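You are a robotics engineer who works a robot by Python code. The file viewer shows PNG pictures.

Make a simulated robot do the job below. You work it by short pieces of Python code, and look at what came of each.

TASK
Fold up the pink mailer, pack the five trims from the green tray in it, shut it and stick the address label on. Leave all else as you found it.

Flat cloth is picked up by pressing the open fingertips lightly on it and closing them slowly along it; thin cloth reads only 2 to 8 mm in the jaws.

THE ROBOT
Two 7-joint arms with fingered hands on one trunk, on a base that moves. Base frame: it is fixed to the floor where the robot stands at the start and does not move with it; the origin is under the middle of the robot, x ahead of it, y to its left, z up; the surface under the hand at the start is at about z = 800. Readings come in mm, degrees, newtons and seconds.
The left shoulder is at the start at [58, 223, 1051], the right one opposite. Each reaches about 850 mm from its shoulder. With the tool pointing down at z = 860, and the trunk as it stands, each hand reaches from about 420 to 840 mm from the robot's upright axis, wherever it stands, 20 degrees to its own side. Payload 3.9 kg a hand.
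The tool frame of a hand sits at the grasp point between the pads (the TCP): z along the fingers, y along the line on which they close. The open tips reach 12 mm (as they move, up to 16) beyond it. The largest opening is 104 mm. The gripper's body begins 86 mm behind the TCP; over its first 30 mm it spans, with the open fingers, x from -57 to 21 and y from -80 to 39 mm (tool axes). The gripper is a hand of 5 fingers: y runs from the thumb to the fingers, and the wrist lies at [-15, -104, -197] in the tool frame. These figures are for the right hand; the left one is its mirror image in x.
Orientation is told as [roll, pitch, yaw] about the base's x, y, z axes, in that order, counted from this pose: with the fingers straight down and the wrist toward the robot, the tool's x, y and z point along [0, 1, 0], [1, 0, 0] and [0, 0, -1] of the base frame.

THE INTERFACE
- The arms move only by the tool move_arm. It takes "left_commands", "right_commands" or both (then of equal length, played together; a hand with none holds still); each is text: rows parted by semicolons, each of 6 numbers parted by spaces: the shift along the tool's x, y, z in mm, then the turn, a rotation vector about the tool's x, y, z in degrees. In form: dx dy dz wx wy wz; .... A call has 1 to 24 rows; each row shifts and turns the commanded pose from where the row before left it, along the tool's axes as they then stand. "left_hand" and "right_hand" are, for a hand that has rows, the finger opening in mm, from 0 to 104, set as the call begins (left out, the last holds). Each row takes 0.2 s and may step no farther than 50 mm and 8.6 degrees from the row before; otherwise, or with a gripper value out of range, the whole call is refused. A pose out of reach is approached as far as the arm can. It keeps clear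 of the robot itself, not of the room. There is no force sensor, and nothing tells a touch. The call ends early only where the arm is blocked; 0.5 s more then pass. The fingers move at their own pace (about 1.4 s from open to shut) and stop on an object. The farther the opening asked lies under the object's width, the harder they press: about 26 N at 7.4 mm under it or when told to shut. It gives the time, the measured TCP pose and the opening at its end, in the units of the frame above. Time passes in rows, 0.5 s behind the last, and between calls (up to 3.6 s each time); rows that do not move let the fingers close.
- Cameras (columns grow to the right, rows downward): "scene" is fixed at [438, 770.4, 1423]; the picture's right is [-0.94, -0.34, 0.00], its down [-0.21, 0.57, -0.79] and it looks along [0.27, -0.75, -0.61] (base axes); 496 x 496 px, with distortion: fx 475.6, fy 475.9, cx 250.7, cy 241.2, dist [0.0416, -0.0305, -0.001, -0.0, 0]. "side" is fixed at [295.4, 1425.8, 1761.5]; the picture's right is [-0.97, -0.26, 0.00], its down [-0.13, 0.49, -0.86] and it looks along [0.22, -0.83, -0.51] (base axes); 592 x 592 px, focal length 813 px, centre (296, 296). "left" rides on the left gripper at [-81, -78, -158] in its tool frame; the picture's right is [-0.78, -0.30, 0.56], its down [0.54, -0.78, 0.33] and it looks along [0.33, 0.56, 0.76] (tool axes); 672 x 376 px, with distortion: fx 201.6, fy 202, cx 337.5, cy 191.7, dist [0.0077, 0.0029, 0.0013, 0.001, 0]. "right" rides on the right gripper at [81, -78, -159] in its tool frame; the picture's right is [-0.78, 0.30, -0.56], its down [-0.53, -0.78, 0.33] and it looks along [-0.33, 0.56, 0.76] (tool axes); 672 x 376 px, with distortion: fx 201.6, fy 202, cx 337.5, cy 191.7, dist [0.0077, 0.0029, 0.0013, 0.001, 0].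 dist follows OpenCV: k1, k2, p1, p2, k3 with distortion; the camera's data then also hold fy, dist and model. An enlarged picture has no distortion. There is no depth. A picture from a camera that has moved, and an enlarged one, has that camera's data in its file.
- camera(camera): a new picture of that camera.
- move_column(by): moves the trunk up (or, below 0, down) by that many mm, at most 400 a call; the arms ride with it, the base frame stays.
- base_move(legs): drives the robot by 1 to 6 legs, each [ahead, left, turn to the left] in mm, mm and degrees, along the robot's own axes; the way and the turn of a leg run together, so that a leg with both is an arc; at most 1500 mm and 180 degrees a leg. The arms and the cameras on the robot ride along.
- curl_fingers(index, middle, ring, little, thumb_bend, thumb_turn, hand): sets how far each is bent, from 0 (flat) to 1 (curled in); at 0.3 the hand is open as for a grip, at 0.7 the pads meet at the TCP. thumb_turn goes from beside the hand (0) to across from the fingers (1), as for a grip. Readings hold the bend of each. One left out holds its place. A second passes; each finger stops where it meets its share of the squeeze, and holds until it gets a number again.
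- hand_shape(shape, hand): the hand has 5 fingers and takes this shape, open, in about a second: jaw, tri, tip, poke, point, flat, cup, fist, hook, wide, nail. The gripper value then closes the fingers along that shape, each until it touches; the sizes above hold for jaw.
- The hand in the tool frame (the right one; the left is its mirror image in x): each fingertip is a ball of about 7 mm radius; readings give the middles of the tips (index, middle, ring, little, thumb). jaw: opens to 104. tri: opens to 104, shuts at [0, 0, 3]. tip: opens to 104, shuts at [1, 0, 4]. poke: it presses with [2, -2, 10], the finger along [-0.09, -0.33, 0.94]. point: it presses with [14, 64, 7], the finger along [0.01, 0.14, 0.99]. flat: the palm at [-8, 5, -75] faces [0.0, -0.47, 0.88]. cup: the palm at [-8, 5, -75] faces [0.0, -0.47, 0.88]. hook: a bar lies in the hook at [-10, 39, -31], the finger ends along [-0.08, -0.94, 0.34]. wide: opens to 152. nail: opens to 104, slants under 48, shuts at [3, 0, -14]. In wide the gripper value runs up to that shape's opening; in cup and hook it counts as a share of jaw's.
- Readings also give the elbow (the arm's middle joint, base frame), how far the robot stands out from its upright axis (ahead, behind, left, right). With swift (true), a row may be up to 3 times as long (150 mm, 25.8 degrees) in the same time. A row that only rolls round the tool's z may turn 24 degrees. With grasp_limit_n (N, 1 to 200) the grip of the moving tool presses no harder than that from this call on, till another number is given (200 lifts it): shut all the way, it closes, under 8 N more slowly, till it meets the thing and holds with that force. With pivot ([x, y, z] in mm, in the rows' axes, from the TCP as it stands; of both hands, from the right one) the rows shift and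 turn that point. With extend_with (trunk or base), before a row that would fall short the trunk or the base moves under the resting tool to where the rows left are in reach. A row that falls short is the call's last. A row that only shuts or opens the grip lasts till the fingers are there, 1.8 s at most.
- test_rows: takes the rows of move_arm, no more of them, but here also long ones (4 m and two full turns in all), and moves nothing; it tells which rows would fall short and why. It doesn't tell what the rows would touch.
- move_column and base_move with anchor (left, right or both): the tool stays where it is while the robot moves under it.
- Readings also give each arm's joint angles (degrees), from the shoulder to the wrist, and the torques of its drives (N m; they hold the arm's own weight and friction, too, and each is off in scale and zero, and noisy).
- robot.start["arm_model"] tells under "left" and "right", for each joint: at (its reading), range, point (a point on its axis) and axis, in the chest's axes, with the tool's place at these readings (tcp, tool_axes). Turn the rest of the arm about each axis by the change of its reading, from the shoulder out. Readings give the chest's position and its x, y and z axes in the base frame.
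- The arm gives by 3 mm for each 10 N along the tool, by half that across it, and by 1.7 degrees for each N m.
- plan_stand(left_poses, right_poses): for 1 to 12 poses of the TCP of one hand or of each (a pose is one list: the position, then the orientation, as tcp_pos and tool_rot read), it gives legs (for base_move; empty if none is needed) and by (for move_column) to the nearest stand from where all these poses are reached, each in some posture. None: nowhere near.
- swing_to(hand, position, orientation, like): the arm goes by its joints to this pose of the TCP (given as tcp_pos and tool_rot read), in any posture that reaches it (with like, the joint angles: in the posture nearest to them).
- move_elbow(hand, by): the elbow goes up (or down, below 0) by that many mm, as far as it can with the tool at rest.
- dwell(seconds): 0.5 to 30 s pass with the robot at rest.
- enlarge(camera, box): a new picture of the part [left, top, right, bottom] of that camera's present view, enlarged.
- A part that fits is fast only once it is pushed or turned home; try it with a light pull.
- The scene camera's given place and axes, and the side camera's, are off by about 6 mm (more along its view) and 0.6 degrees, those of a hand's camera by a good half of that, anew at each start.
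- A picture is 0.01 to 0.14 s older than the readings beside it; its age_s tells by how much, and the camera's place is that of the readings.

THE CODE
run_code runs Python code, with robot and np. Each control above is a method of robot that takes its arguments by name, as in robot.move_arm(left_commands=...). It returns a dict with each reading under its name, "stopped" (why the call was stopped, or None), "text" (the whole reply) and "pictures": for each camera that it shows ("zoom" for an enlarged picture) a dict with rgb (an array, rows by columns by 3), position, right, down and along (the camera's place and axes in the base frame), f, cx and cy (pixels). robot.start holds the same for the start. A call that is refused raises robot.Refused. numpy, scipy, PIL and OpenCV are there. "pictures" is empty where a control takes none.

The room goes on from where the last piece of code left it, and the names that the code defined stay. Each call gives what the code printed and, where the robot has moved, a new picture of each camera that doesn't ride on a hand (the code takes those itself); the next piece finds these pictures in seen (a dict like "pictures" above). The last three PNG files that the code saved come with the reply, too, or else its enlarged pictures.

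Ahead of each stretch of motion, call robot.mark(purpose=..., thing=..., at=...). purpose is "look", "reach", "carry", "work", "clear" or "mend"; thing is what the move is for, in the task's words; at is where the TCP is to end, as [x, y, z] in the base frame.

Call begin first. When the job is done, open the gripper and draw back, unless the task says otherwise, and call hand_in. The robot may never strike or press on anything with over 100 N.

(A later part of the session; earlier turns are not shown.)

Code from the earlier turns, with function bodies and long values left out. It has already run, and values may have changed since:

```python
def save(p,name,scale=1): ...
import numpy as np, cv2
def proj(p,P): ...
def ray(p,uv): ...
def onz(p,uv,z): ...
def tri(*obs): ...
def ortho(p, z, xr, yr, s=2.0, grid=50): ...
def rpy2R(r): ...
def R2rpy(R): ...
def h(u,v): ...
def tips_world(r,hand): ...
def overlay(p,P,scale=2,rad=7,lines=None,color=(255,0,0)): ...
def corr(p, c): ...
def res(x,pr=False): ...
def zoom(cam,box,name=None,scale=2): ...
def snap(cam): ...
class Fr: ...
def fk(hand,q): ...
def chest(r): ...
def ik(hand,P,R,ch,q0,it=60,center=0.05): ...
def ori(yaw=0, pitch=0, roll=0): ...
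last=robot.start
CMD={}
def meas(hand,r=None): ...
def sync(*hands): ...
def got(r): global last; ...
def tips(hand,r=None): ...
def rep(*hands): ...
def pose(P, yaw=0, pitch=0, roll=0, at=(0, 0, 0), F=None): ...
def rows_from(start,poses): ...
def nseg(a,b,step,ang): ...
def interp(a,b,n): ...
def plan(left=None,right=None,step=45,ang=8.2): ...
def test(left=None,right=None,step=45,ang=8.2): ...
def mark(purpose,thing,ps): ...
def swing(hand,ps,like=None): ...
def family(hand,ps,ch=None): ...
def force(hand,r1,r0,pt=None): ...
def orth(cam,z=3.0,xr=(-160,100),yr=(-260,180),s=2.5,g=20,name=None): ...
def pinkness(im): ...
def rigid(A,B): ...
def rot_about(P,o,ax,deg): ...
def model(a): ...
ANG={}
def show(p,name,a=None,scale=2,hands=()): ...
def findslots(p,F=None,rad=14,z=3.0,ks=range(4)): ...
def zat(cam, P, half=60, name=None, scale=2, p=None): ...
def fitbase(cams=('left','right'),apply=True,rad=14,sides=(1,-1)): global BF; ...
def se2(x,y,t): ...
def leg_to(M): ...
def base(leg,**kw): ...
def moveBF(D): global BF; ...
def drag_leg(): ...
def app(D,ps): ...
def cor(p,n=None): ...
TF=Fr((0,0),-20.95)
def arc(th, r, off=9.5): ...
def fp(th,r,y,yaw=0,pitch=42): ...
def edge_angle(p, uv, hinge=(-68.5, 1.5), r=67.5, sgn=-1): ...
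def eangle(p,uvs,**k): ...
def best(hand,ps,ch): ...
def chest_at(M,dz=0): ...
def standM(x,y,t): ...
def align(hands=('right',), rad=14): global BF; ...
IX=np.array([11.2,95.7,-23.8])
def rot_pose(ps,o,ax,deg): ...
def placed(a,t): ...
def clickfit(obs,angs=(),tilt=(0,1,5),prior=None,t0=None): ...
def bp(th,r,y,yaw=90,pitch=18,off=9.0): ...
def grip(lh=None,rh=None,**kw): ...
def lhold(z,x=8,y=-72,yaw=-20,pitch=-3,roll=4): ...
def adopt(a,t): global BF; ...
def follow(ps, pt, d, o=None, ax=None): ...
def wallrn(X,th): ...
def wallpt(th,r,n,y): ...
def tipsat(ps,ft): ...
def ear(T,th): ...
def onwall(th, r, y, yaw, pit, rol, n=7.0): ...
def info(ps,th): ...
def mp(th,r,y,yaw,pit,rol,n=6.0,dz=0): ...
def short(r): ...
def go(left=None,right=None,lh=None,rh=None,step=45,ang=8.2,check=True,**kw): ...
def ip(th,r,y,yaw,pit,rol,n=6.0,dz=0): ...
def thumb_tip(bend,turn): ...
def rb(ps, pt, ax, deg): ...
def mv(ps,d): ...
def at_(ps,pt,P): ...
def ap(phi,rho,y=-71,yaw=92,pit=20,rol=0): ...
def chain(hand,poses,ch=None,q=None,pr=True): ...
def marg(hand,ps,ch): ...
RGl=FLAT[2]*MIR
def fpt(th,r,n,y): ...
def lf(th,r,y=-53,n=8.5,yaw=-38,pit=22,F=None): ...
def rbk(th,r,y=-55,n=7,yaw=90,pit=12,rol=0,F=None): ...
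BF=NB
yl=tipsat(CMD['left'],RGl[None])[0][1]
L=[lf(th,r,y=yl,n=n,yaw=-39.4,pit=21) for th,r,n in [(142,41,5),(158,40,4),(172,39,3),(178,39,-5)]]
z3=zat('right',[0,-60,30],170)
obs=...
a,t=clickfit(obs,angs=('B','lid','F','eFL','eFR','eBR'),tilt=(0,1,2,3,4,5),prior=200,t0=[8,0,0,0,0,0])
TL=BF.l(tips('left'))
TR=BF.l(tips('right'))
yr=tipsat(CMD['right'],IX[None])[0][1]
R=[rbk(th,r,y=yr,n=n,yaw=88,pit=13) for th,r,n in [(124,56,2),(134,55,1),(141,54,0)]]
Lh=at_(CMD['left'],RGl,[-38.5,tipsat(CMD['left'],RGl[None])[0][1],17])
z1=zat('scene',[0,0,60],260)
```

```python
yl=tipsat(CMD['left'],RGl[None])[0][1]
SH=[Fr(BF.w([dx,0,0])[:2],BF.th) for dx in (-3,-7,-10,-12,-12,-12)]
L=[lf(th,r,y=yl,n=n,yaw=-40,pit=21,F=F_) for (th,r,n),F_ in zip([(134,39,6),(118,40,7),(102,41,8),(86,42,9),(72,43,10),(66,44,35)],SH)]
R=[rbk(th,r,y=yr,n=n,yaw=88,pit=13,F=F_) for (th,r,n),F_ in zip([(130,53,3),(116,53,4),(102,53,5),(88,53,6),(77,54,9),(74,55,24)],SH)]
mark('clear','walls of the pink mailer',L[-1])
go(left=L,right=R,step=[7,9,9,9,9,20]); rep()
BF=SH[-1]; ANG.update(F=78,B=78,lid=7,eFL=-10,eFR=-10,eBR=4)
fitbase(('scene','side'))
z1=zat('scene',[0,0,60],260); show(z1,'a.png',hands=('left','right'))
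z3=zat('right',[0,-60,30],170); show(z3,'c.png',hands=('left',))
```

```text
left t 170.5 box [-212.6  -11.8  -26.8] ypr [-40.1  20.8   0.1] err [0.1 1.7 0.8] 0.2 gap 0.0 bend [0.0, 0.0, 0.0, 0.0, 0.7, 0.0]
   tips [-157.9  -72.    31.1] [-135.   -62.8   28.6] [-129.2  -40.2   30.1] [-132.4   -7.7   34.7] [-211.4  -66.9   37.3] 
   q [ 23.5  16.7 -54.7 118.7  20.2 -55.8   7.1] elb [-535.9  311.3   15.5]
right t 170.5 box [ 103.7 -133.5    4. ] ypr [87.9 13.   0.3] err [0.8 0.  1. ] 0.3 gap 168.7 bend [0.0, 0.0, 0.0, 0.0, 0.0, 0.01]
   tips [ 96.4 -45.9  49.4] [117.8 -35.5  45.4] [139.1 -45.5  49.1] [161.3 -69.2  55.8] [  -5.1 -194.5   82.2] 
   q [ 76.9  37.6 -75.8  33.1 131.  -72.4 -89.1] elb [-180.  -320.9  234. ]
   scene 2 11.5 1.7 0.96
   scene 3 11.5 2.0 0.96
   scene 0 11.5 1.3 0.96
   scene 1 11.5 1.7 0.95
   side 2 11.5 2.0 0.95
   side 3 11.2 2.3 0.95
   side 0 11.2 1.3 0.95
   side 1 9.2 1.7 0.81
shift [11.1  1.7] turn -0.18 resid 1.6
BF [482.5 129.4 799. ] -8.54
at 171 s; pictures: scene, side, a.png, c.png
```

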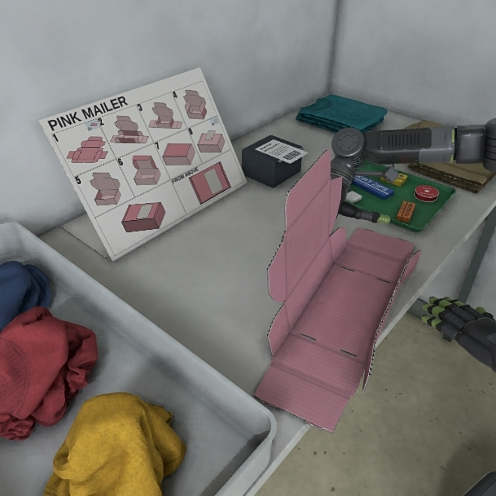

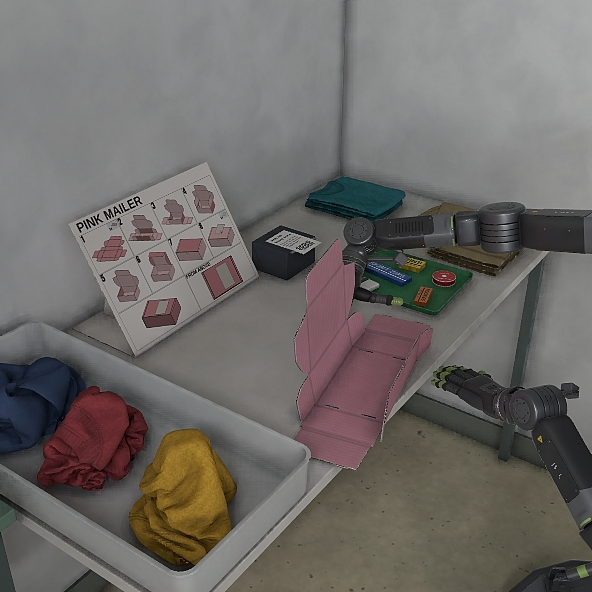

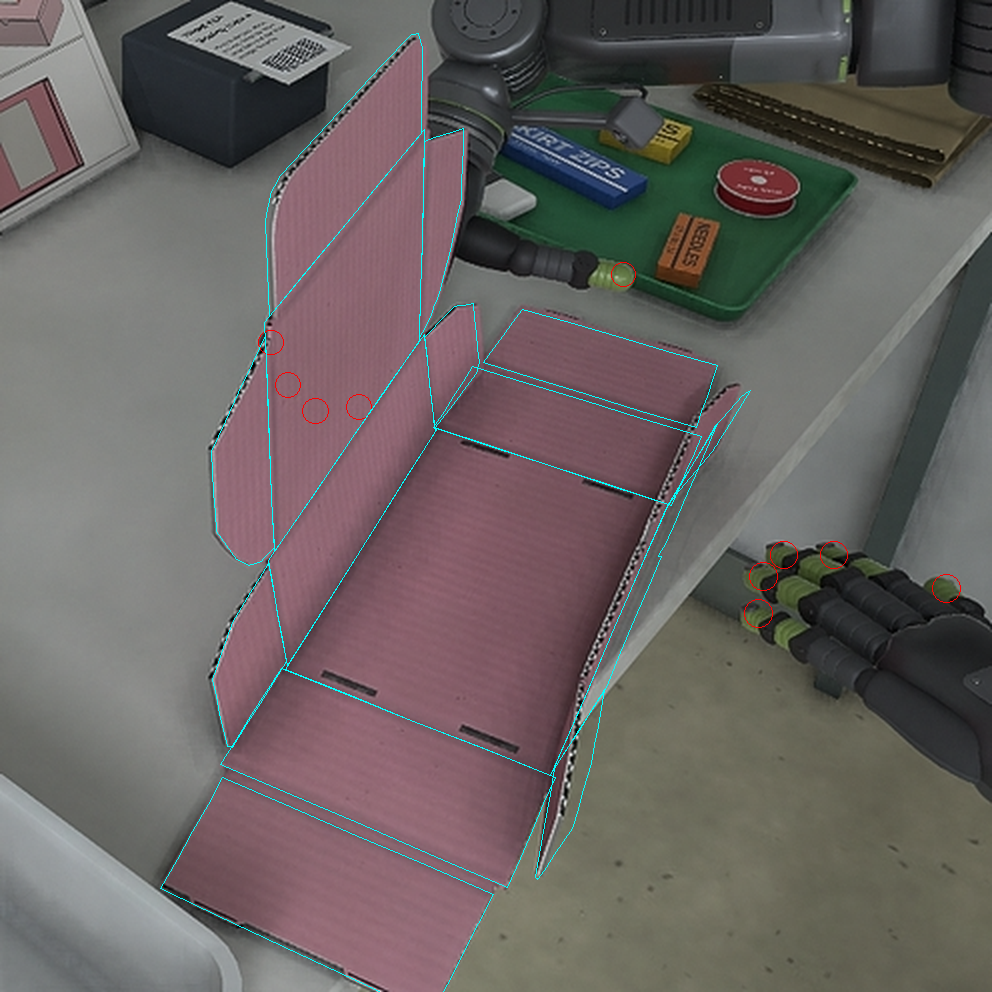

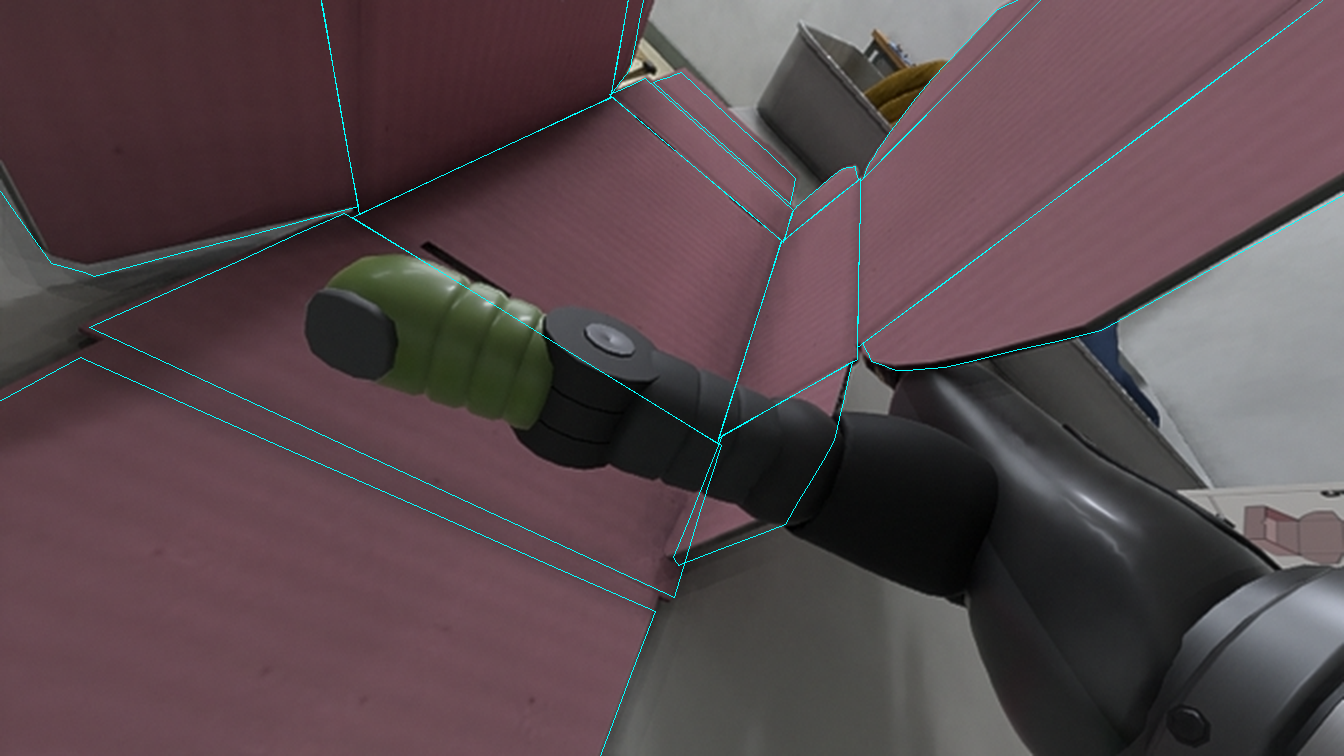

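```python
ANG.update(F=87)
L=[lf(87,27,y=-42,n=11,yaw=-39,pit=17),lf(92,26,y=-42,n=8,yaw=-39,pit=17),lf(100,25,y=-42,n=8,yaw=-39,pit=17)]
R=[rbk(78,57,y=-47,n=7,yaw=88,pit=13)]+[rbk(th,r,y=-47,n=n,yaw=88,pit=13) for th,r,n in [(92,56,4),(110,55,3),(126,54,2),(140,53,1)]]
R.append(mv(R[-1],[-3,0,-10]))
mark('work','back wall of the pink mailer',R[-1])
go(left=L,right=R,step=[20,9,9,9,7,5]); rep()
ANG.update(B=141,lid=12,F=108)
z1=zat('scene',[0,0,60],260); show(z1,'a.png',hands=('left','right'))
```

```text
left t 174.3 box [-157.9  -12.6  -21.5] ypr [-39.3  17.3  -0.1] err [-0.2  1.2  0.3] 0.4 gap 0.0 bend [0.0, 0.0, 0.0, 0.0, 0.7, 0.0]
   tips [-99.6 -74.   31.4] [-77.  -64.4  28.2] [-69.9 -41.7  33.4] [-74.9  -9.5  36.1] [-152.8  -70.    40.4] 
   q [ 32.2  11.2 -53.5 108.4  25.8 -59.5   5.6] elb [-484.6  292.2   30.5]
right t 174.3 box [  35.2 -134.2  -13.2] ypr [87.1 14.3  0.6] err [1.5 1.  5.2] 1.6 gap 172.4 bend [0.0, 0.0, 0.0, 0.0, 0.0, 0.01]
   tips [ 33.3 -43.9  42.5] [ 50.6 -37.3  30.3] [ 71.8 -47.6  33.7] [ 93.8 -71.7  39.8] [ -73.9 -195.7   64.1] 
   q [ 69.6  53.2 -77.   64.9 131.8 -57.4 -80.3] elb [-227.  -407.7  228.1]
at 174 s; pictures: scene, side, a.png
```

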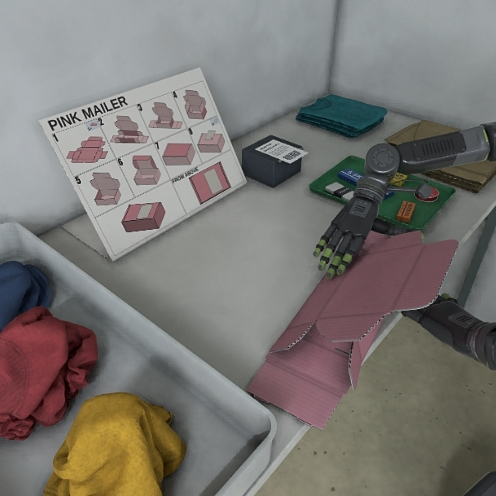

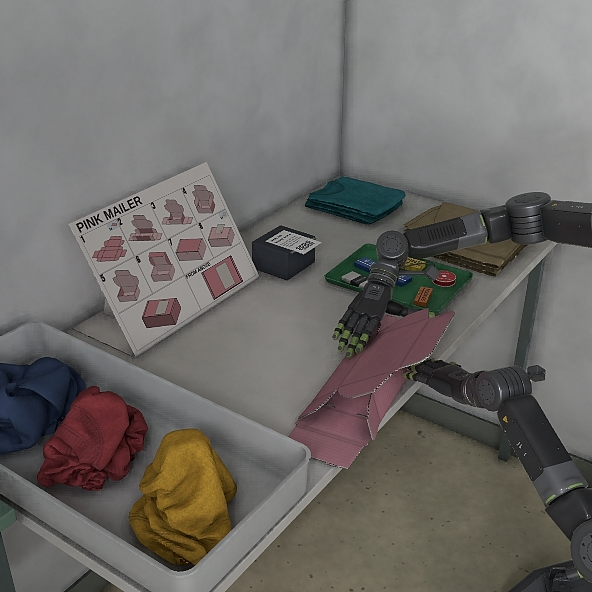

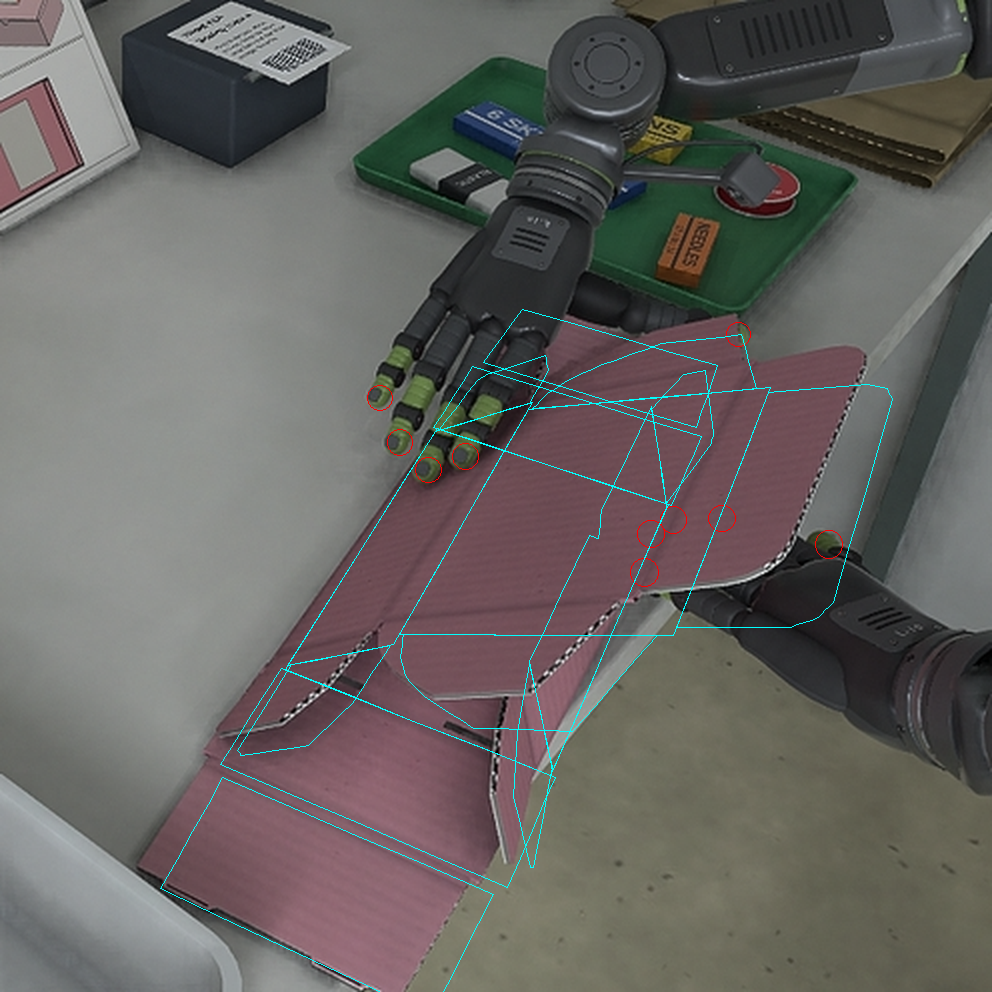

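```python
obs=[(z1,139,864,'iL',2),(z1,204,752,'oL',2),(z1,481,881,'oL',1),(z1,491,792,'eFL',3),(z1,506,862,'eFL',2),(z1,533,690,'dL',5),(z1,436,697,'dL',4),(z1,221,736,'eBL',2),(z1,283,724,'eBL',3),(z1,379,625,'B',2),(z1,738,316,'dR',5),(z1,620,602,'dL',6)]
a,t=clickfit(obs,angs=('B','lid','F','eFL','eBL'),tilt=(0,1,5),prior=200,t0=[8,0,0,0,0,-3])
adopt(a,t); rep()
show(z1,'a.png',hands=('left','right'))
TL=BF.l(tips('left')); TR=BF.l(tips('right'))
print('left rn',wallrn(TL*[-1,1,1],ANG['F']),'right rn',wallrn(TR,ANG['B']))
```

```text
pose [ 2.5 -1.4  0.   0.   0.  -2.8] {'B': 136.3, 'lid': 10.7, 'F': 106.7, 'eFL': -10.2, 'eBL': -1.3} resid [1.7 2.1 0.5 0.4 0.1 2.5 1.3 0.7 0.8 2.3 1.1 1.3]
BF [484.8 127.7 799. ] -11.4 TF [407.1 292.5   0. ]
left t 174.3 box [-159.6  -19.2  -21.5] ypr [-36.4  17.3  -0.1] err [-0.3  1.2  0.3] 0.4 gap 0.0 bend [0.0, 0.0, 0.0, 0.0, 0.7, 0.0]
   tips [-98.4 -77.6  31.4] [-76.3 -66.8  28.2] [-70.3 -43.9  33.4] [-76.9 -12.   36.1] [-151.7  -76.2   40.4] 
   q [ 32.2  11.2 -53.5 108.4  25.8 -59.5   5.6] elb [-500.9  269.2   30.5]
right t 174.3 box [  39.3 -131.1  -13.2] ypr [90.  14.3  0.6] err [1.5 1.1 5.2] 1.6 gap 172.4 bend [0.0, 0.0, 0.0, 0.0, 0.0, 0.01]
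   tips [ 32.8 -40.9  42.5] [ 49.8 -33.5  30.3] [ 71.6 -42.8  33.7] [ 94.7 -65.8  39.8] [ -66.7 -197.9   64.1] 
   q [ 69.6  53.2 -77.   64.9 131.8 -57.4 -80.3] elb [-209.1 -417.2  228.1]
left rn (array([20.1, 23.3, 30.1, 30.8, 13.4]), array([37.2, 15.1, 10.9, 17.9, 90.9])) right rn (array([ 54.1,  33.4,  20.1,   7.6, 141. ]), array([  5. ,   7.9,  25.4,  45.8, -48.2]))
at 174 s; pictures: a.png
```

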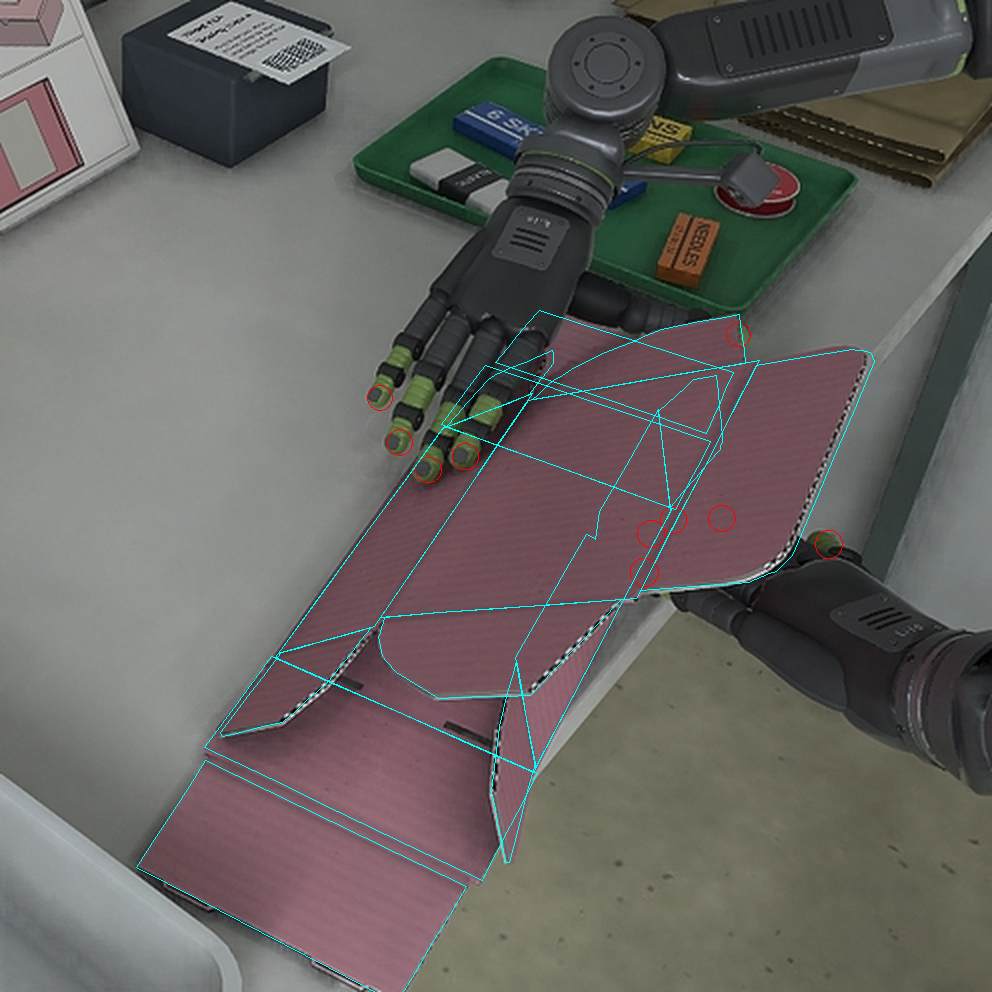

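```python
R=[mv(CMD['right'],[-5,0,-14])]
mark('work','back wall of the pink mailer',R[-1])
go(right=R,step=4); got(robot.dwell(seconds=2)); rep()
ANG.update(B=140)
z1=zat('scene',[0,0,60],260); show(z1,'a.png',hands=('left','right'))
```

```text
left t 178.0 box [-159.4  -19.   -21.7] ypr [-36.2  17.4  -0.1] err [-0.1  1.3  0.1] 0.4 gap 0.0 bend [0.0, 0.0, 0.01, 0.0, 0.7, 0.0]
   tips [-98.1 -77.2  31.3] [-76.  -66.4  28.1] [-72.4 -43.2  28.4] [-76.8 -11.5  36. ] [-151.4  -76.    40.3] 
   q [ 32.1  11.3 -53.5 108.5  25.8 -59.4   5.6] elb [-499.9  267.9   31.8]
right t 178.0 box [  36.5 -131.4  -22.3] ypr [89.6 15.4  0.3] err [ 3.7  0.7 10.1] 2.7 gap 173.5 bend [0.0, 0.0, 0.0, 0.0, 0.0, 0.01]
   tips [ 31.4 -41.1  38.2] [ 49.8 -33.4  25.1] [ 69.3 -44.3  26.5] [ 92.1 -67.6  32.2] [ -70.5 -198.8   53.2] 
   q [ 67.4  53.3 -75.8  64.8 133.  -56.4 -82.2] elb [-211.4 -420.1  222.2]
at 178 s; pictures: scene, side, a.png
```

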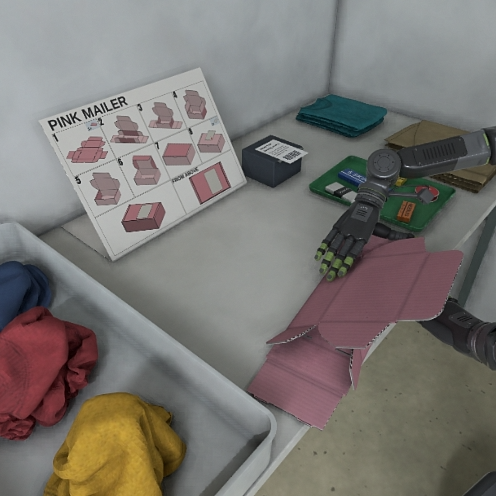

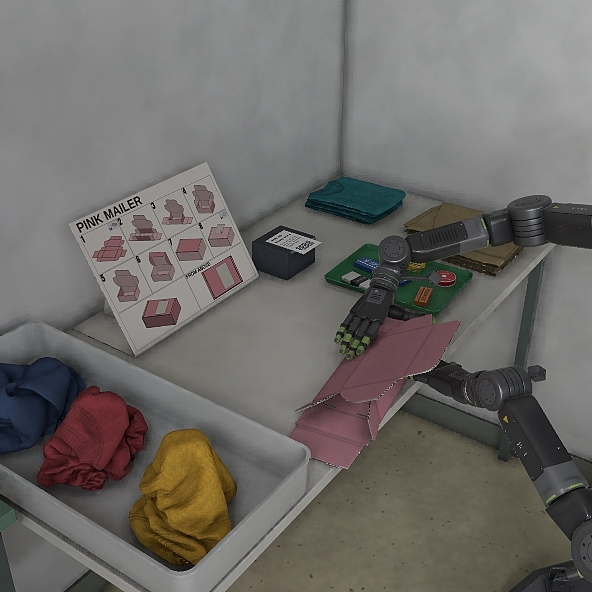

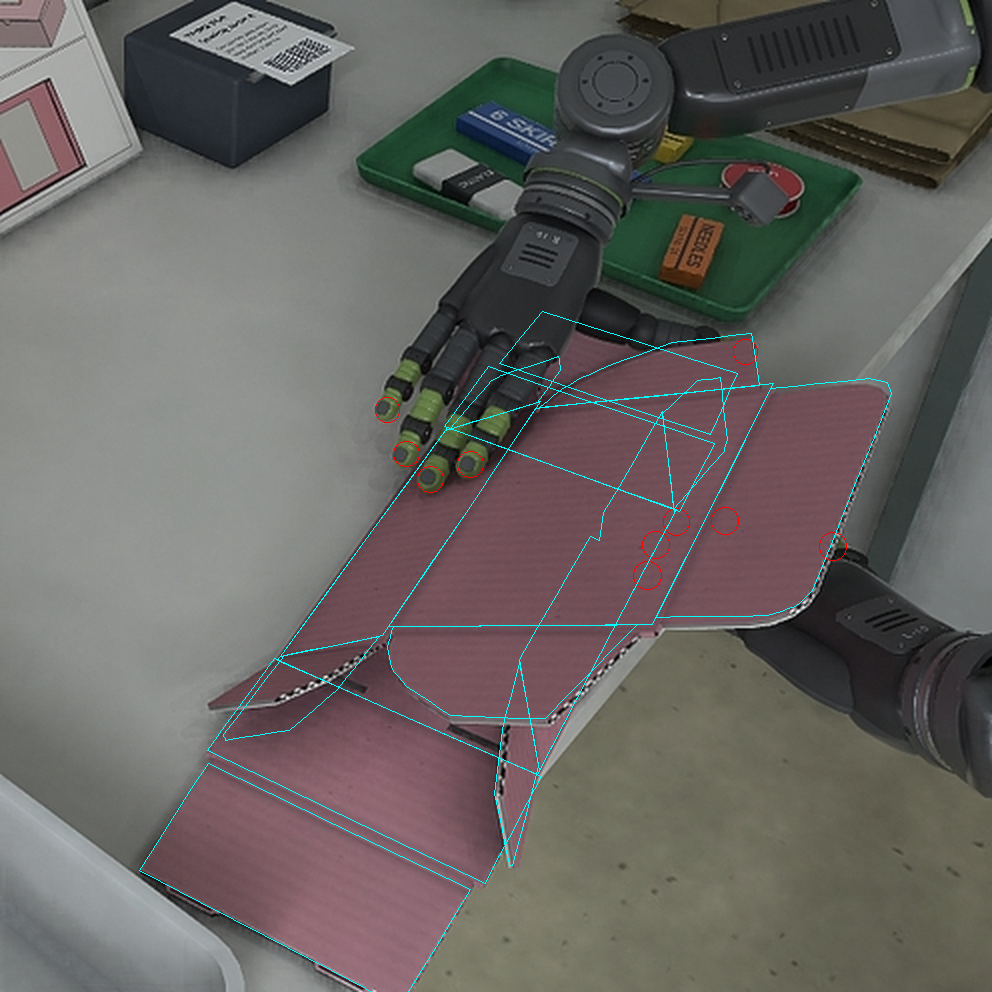

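```python
yr=tipsat(CMD['right'],IX[None])[0][1]; yl=tipsat(CMD['left'],RGl[None])[0][1]
R=[rbk(th,r,y=yr,n=n,yaw=90,pit=13) for th,r,n in [(134,52,2),(118,52,4),(102,53,5),(88,53,6),(80,54,12)]]+[pose([112,-120,70],80,13,at=IX)]
L=[None,None,lf(96,25,y=yl,n=8,yaw=-37,pit=17),lf(88,25,y=yl,n=9,yaw=-37,pit=17),lf(85,27,y=yl,n=16,yaw=-37,pit=17),pose([-135,10,55],-30,14,at=RGl)]
mark('clear','walls of the pink mailer',R[-1])
go(left=L,right=R,step=[7,9,9,9,12,30]); rep()
ANG.update(F=87,B=85,lid=7,eFL=-10,eFR=-10,eBR=0,eBL=-8)
fitbase(('scene','side'))
z1=zat('scene',[0,0,60],260); show(z1,'a.png',hands=('left','right'))
z3=zat('right',[0,-60,30],170); show(z3,'c.png',hands=('left',))
```

```text
left t 181.7 box [-227.7   27.3   10.7] ypr [-29.8  14.   -0.2] err [-1.6  1.7  0.5] 0.2 gap 0.0 bend [0.0, 0.0, 0.01, 0.0, 0.7, 0.0]
   tips [-157.6  -25.1   58.7] [-137.1  -11.8   54.8] [-135.3   10.9   58.3] [-143.5   42.4   64.6] [-210.3  -30.1   70.3] 
   q [ 27.   18.6 -50.  127.5  21.3 -73.4  14.4] elb [-539.6  298.    23.4]
right t 181.7 box [ 106.7 -207.3   26.3] ypr [79.8 12.9  0.1] err [-1.1  1.2  1. ] 0.3 gap 168.8 bend [0.01, 0.01, 0.0, 0.0, 0.0, 0.01]
   tips [ 111.9 -119.6   70.9] [ 132.9 -111.4   66. ] [ 154.1 -125.    71.3] [ 172.7 -151.6   78.2] [  -9.9 -252.   104.3] 
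   q [ 76.4  53.3 -77.6  49.2 133.3 -64.2 -80.3] elb [-197.1 -415.   248.9]
   scene 2 4.8 0.0 0.96
   scene 3 5.2 0.3 0.96
   scene 0 5.2 -0.3 0.95
   scene 1 5.2 0.0 0.94
   side 2 4.8 0.3 0.95
   side 3 4.8 0.7 0.95
   side 0 4.8 -0.3 0.95
   side 1 5.5 0.0 0.78
shift [5.  0.1] turn 0.03 resid 0.6
BF [489.7 126.7 799. ] -11.33
at 182 s; pictures: scene, side, a.png, c.png
```

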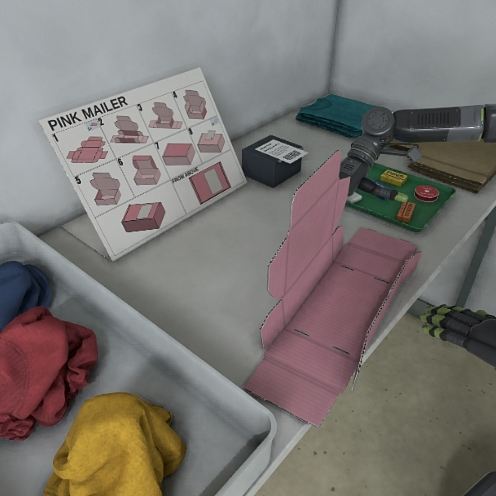

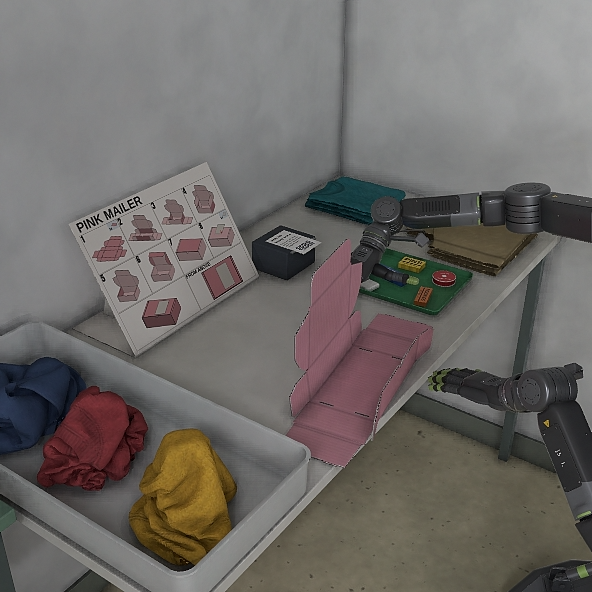

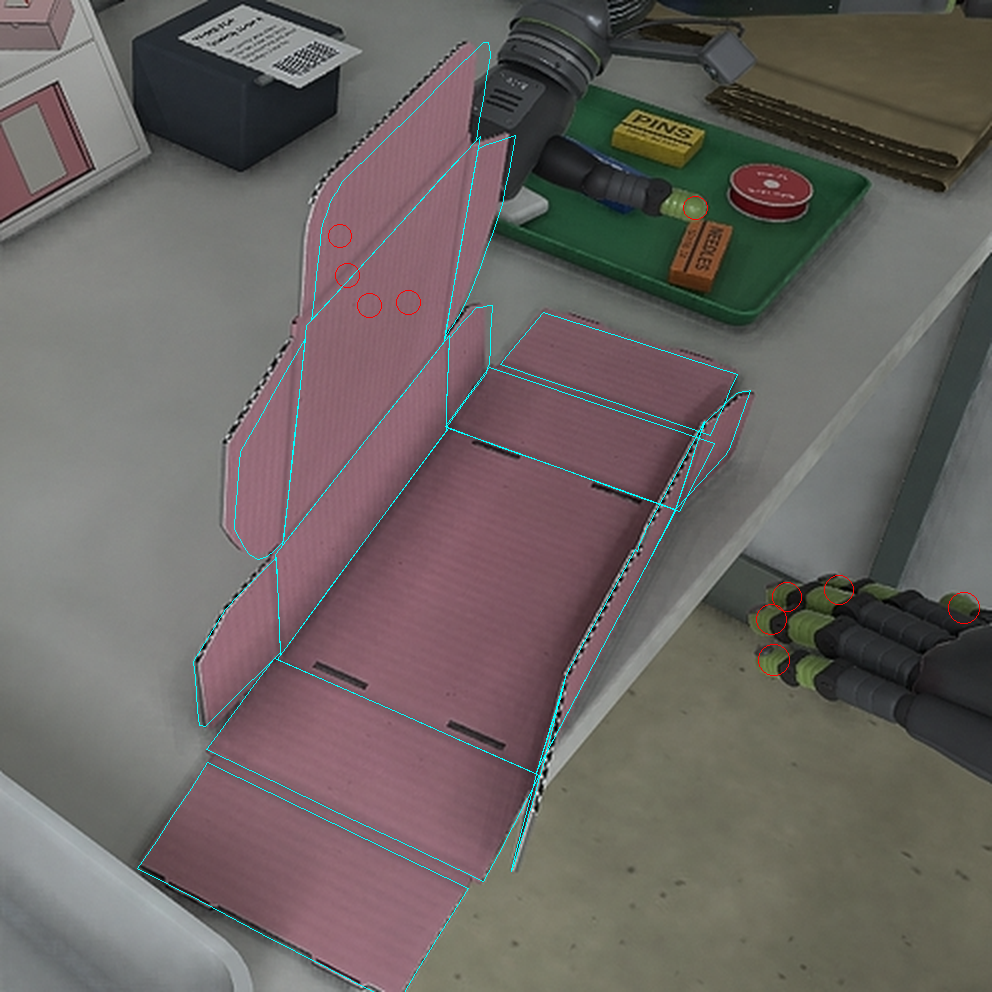

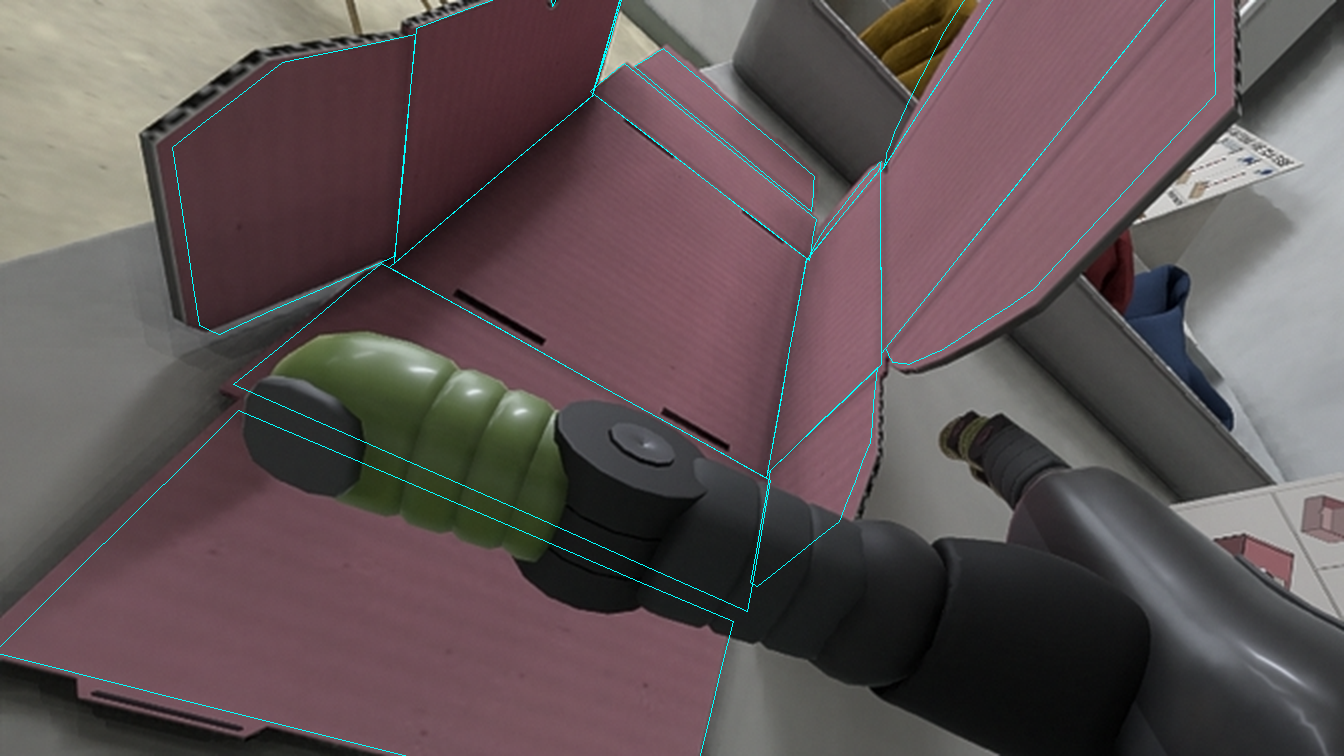

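```python
ANG.update(B=84,lid=4)
print(BF.l(np.r_[last['robot x, y, heading'][:2],799]),last['robot x, y, heading'][2]-BF.th)
NB2=Fr(TF.w([405,292,0])[:2],TF.th+24); print(NB2.c,NB2.th,NB2.l(np.r_[last['robot x, y, heading'][:2],799]))
JL=np.array([[-6,59,3],[11,59,4],[28,60,0],[43,57,-19],[0,-60,2.]])
ch=chest(last)
K=[('pinch now','right',pose([-70,-45,45],0,3)),('pinch new','right',pose([-70,-45,45],0,3,F=NB2)),
('ears0','left',pose([14,180,36],-20,0,-45,F=NB2)),('ears1','left',pose([0,143,36],0,0,-45,F=NB2)),('ears2','left',pose([0,82,36],4,0,-45,F=NB2)),
('under','left',pose([-25,228,-14],-60,55,at=JL[1],F=NB2)),('under2','left',pose([-25,228,-14],-75,55,at=JL[1],F=NB2)),('up45','left',pose([0,190,72],-85,45,at=JL[1],F=NB2)),('up90','left',pose([0,108,115],-90,35,at=JL[1],F=NB2)),('fin','left',pose([-8,104,35],-90,0,F=NB2))]
for n_,h_,s in K: print(n_,best(h_,s,ch)[1:4],TF.l(s[0]+s[1]@np.array([15,-104,-197.])).round())
```

```text
[-590.4  -49.6    0. ] 20.3328712494213
[482.6 127.9 799. ] 3.0500000000000007 [-577.2   97.1    0. ]
pinch now (array([  60.,   40.,  -63.,  118.,   27., -101.,   81.]), np.float64(0.0), 14) [235. 233. 236.]
pinch new (array([ 50.,  44., -50., 120.,  28., -91.,  61.]), np.float64(0.0), 24) [249. 190. 236.]
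ears0 (array([ 58.,  21., -45.,  64.,  87., -58.,   7.]), np.float64(0.0), 44) [230. 604. 165.]
ears1 (array([ 50.,  23., -46.,  87.,  54., -49.,  49.]), np.float64(0.0), 46) [191. 517. 165.]
ears2 (array([ 49.,  15., -49.,  87.,  39., -51.,  63.]), np.float64(0.0), 38) [209. 450. 165.]
under (array([ 49.,  39., -77.,  63.,   8.,  49.,  46.]), np.float64(0.0), 61) [ 83. 645. -32.]
under2 (array([ 62.,  27., -96.,  36.,  13.,  76.,  51.]), np.float64(0.0), 34) [130. 693. -32.]
up45 (array([ 57.,  19., -35.,  42., 121., -83., -93.]), np.float64(0.0), 32) [206. 693.  99.]
up90 (array([ 65.,  16., -45.,  52., 116., -77., -79.]), np.float64(0.0), 38) [264. 620. 186.]
fin (array([ 77.,   5., -66.,  50.,  94., -74., -60.]), np.float64(0.0), 28) [327. 485. 232.]
at 182 s; pictures: none, as the robot has not moved
```

```python
R1=[pose([85,-215,75],72,10),pose([0,-200,115],45,6)]
L1=[pose([-215,110,55],-27,8,-10),pose([-190,200,95],-22,4,-25)]
chain('right',R1+[pose([-70,-60,112],4,3),pose([-70,-45,45],0,3)]); chain('left',L1)
mark('reach','front wall of the pink mailer',pose([-70,-45,45],0,3))
go(right=R1,left=L1)
got(robot.hand_shape(shape='jaw',hand='right')); got(robot.hand_shape(shape='wide',hand='left'))
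go(right=[pose([-66,-70,112],6,3),pose([-72,-45,88],0,3)],rh=46); rep()
z1=zat('scene',[0,0,60],260); show(z1,'a.png',hands=('left','right'))
z3=zat('right',[-30,0,30],170); show(z3,'c.png',hands=('right',))
```

```text
r tcp [  85. -215.   75.] wrist [  57. -350.  251.] elb [-228. -452.  247.] [ 70.  60. -60.  67. 114. -62. -58.] e 0.0 mg 50
r tcp [   0. -200.  115.] wrist [ -77. -298.  300.] elb [-288. -516.  284.] [ 70.  77. -64. 108.  81. -50.   6.] e 0.0 mg 36
r tcp [-70. -60. 112.] wrist [-183.  -83.  303.] elb [-181. -385.  284.] [ 87.  48. -83. 122.  46. -93.  88.] e 0.0 mg 22
r tcp [-70. -45.  45.] wrist [-184.  -60.  236.] elb [-175. -362.  258.] [ 82.  44. -90. 118.  38. -91.  96.] e 0.0 mg 24
l tcp [-215.  110.   55.] wrist [-308.  212.  230.] elb [-519.  386.   98.] [ 43.  33. -45. 122.  52. -72.  18.] e 0.0 mg 22
l tcp [-190.  200.   95.] wrist [-261.  333.  260.] elb [-527.  434.  154.] [ 52.  42. -41. 106.  83. -69.  10.] e 0.0 mg 38
left t 187.4 box [-190.1  202.4   95.2] ypr [-22.    4.1 -25.1] err [-0.1  2.4  0.2] 0.1 gap 152.1 bend [0.14, 0.16, 0.13, 0.0, 0.0, 1.0]
   tips [-114.6  173.2  117. ] [-108.4  186.1  109.4] [-101.   201.9  105. ] [-97.5 227.7 116.2] [-265.3  239.9  103.3] 
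   q [ 42.5  30.6 -23.4 105.9  73.3 -83.8   6.5] elb [-511.7  388.    97.7]
right t 187.4 box [-72.3 -44.   91.6] ypr [-0.3  3.5  0.3] err [-0.3  1.   3.6] 0.6 gap 45.1 bend [0.51, 0.52, 0.52, 0.52, 0.52, 1.0]
   tips [-40.5 -37.7  87.8] [-42.  -55.4  89.2] [-41.1 -70.8  92.9] [-40.  -87.5 106.4] [-103.7  -43.7   86.6] 
   q [ 91.3  43.8 -92.2 120.5  44.9 -92.6  97.9] elb [-170.9 -361.8  298.4]
at 188 s; pictures: scene, side, a.png, c.png
```

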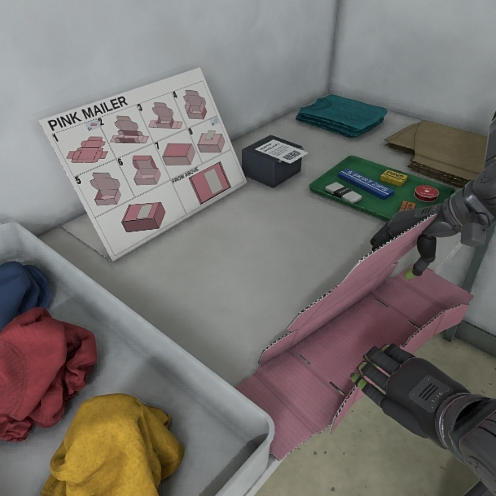

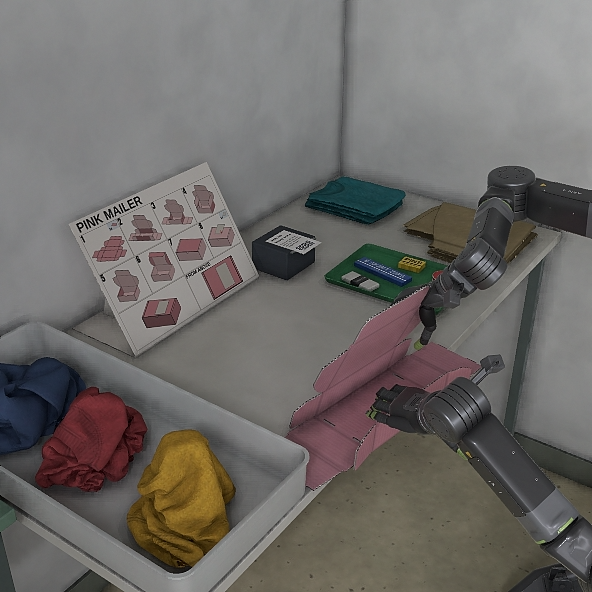

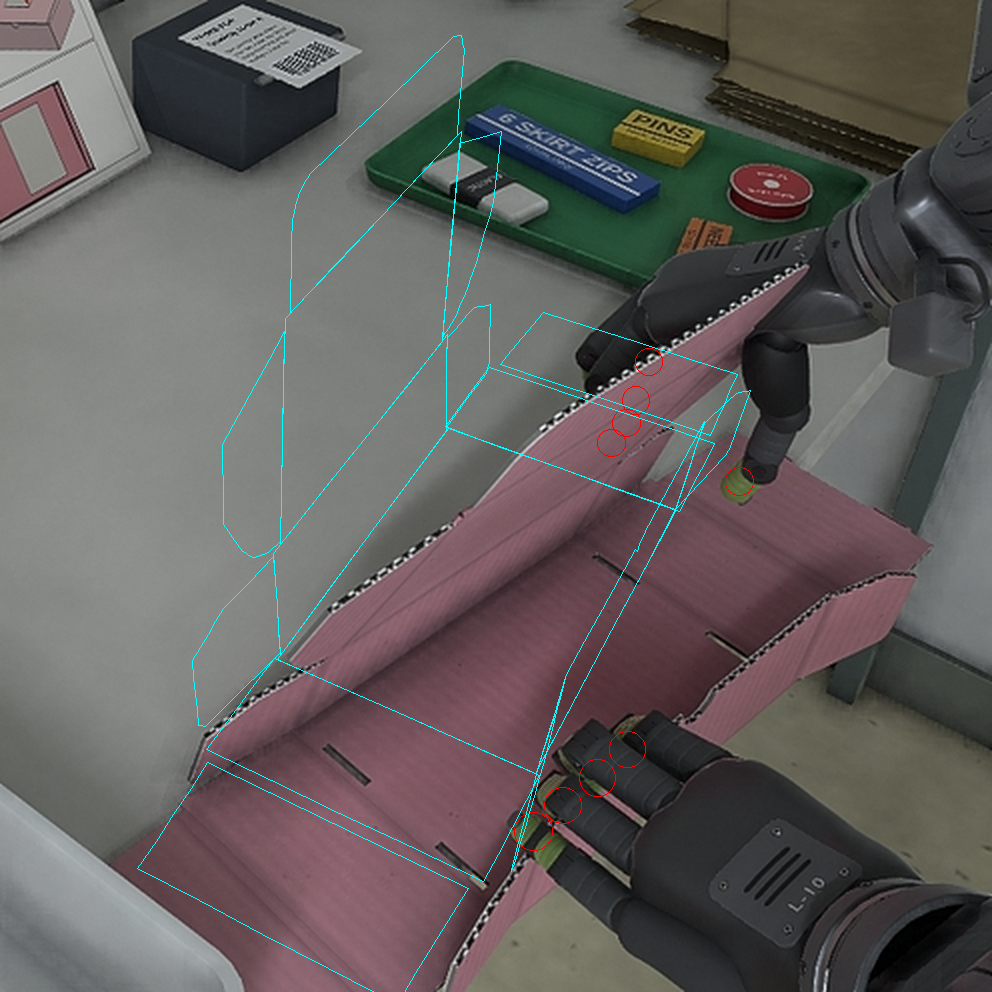

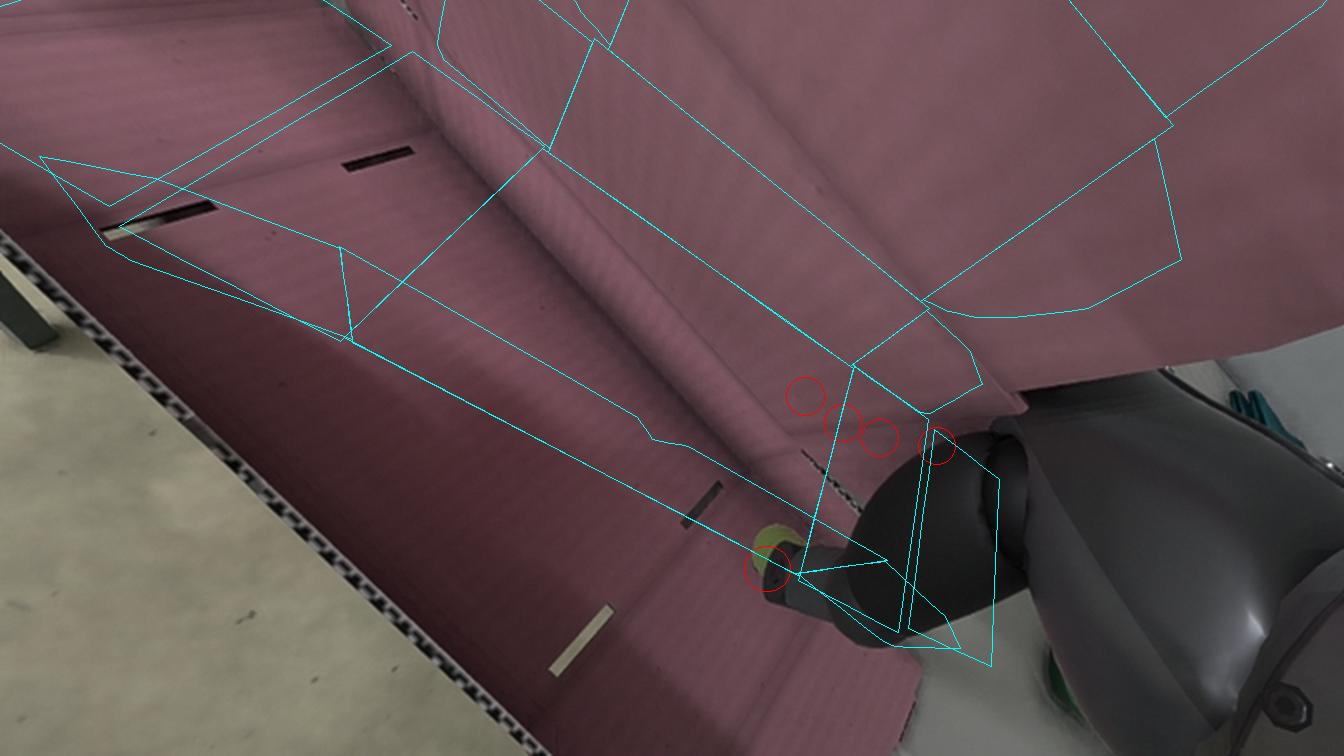

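```python
obs=[(z1,347,764,'slot',2),(z1,463,866,'slot',3),(z1,615,568,'slot',0),(z1,916,575,'eFR',3),(z1,931,548,'iR',1),(z1,204,733,'eBL',3),(z1,325,660,'B',2),(z1,331,609,'dL',5),(z1,672,429,'eBR',3),
(z3,377,159,'slot',2),(z3,157,219,'slot',3),(z3,702,504,'slot',0),(z3,581,640,'slot',1),(z3,1022,408,'lid',1),(z3,801,451,'B',1)]
ANG.update(B=100,lid=8)
a,t=clickfit(obs,angs=('B','lid','F','eBR'),tilt=(0,1,2,3,4,5),prior=200,t0=[-80,10,0,0,0,-20])
adopt(a,t); rep()
z1=zat('scene',[0,0,60],300); show(z1,'a.png',hands=('left','right'))
z2=zat('side',[0,-40,90],260); show(z2,'b.png',hands=('left','right'))
z3=snap('left'); show(z3,'c.png',hands=('right',))
```

```text
pose [-58.5  63.3  -1.8   0.5   0.5 -18.7] {'B': 105.7, 'lid': 7.6, 'F': 83.9, 'eBR': -5.4} resid [1.6 1.3 3.3 1.  1.8 0.9 4.3 1.1 0.6 0.9 2.5 3.2 4.3 2.7 3.8]
BF [444.8 200.3 799. ] -30.0 TF [343.8 346.1   0. ]
left t 187.4 box [-169.2   89.6   95.2] ypr [ -3.3   4.1 -25.1] err [-0.9  2.3  0.2] 0.1 gap 152.1 bend [0.14, 0.16, 0.13, 0.0, 0.0, 1.0]
   tips [-88.4  86.1 117. ] [-86.6 100.3 109.4] [-84.7 117.7 105. ] [-89.7 143.2 116.2] [-252.4  101.   103.3] 
   q [ 42.5  30.6 -23.4 105.9  73.3 -83.8   6.5] elb [-533.4  162.3   97.7]
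right t 187.4 box [  21.3 -106.1   91.6] ypr [18.4  3.5  0.3] err [-0.6  0.9  3.6] 0.6 gap 45.1 bend [0.51, 0.52, 0.52, 0.52, 0.52, 1.0]
   tips [ 49.5 -90.   87.8] [  53.6 -107.2   89.2] [  59.4 -121.5   92.9] [  65.8 -137.   106.4] [  -8.6 -115.9   86.6] 
   q [ 91.3  43.8 -92.2 120.5  44.9 -92.6  97.9] elb [  29.7 -438.7  298.4]
at 189 s; pictures: a.png, b.png, c.png
```

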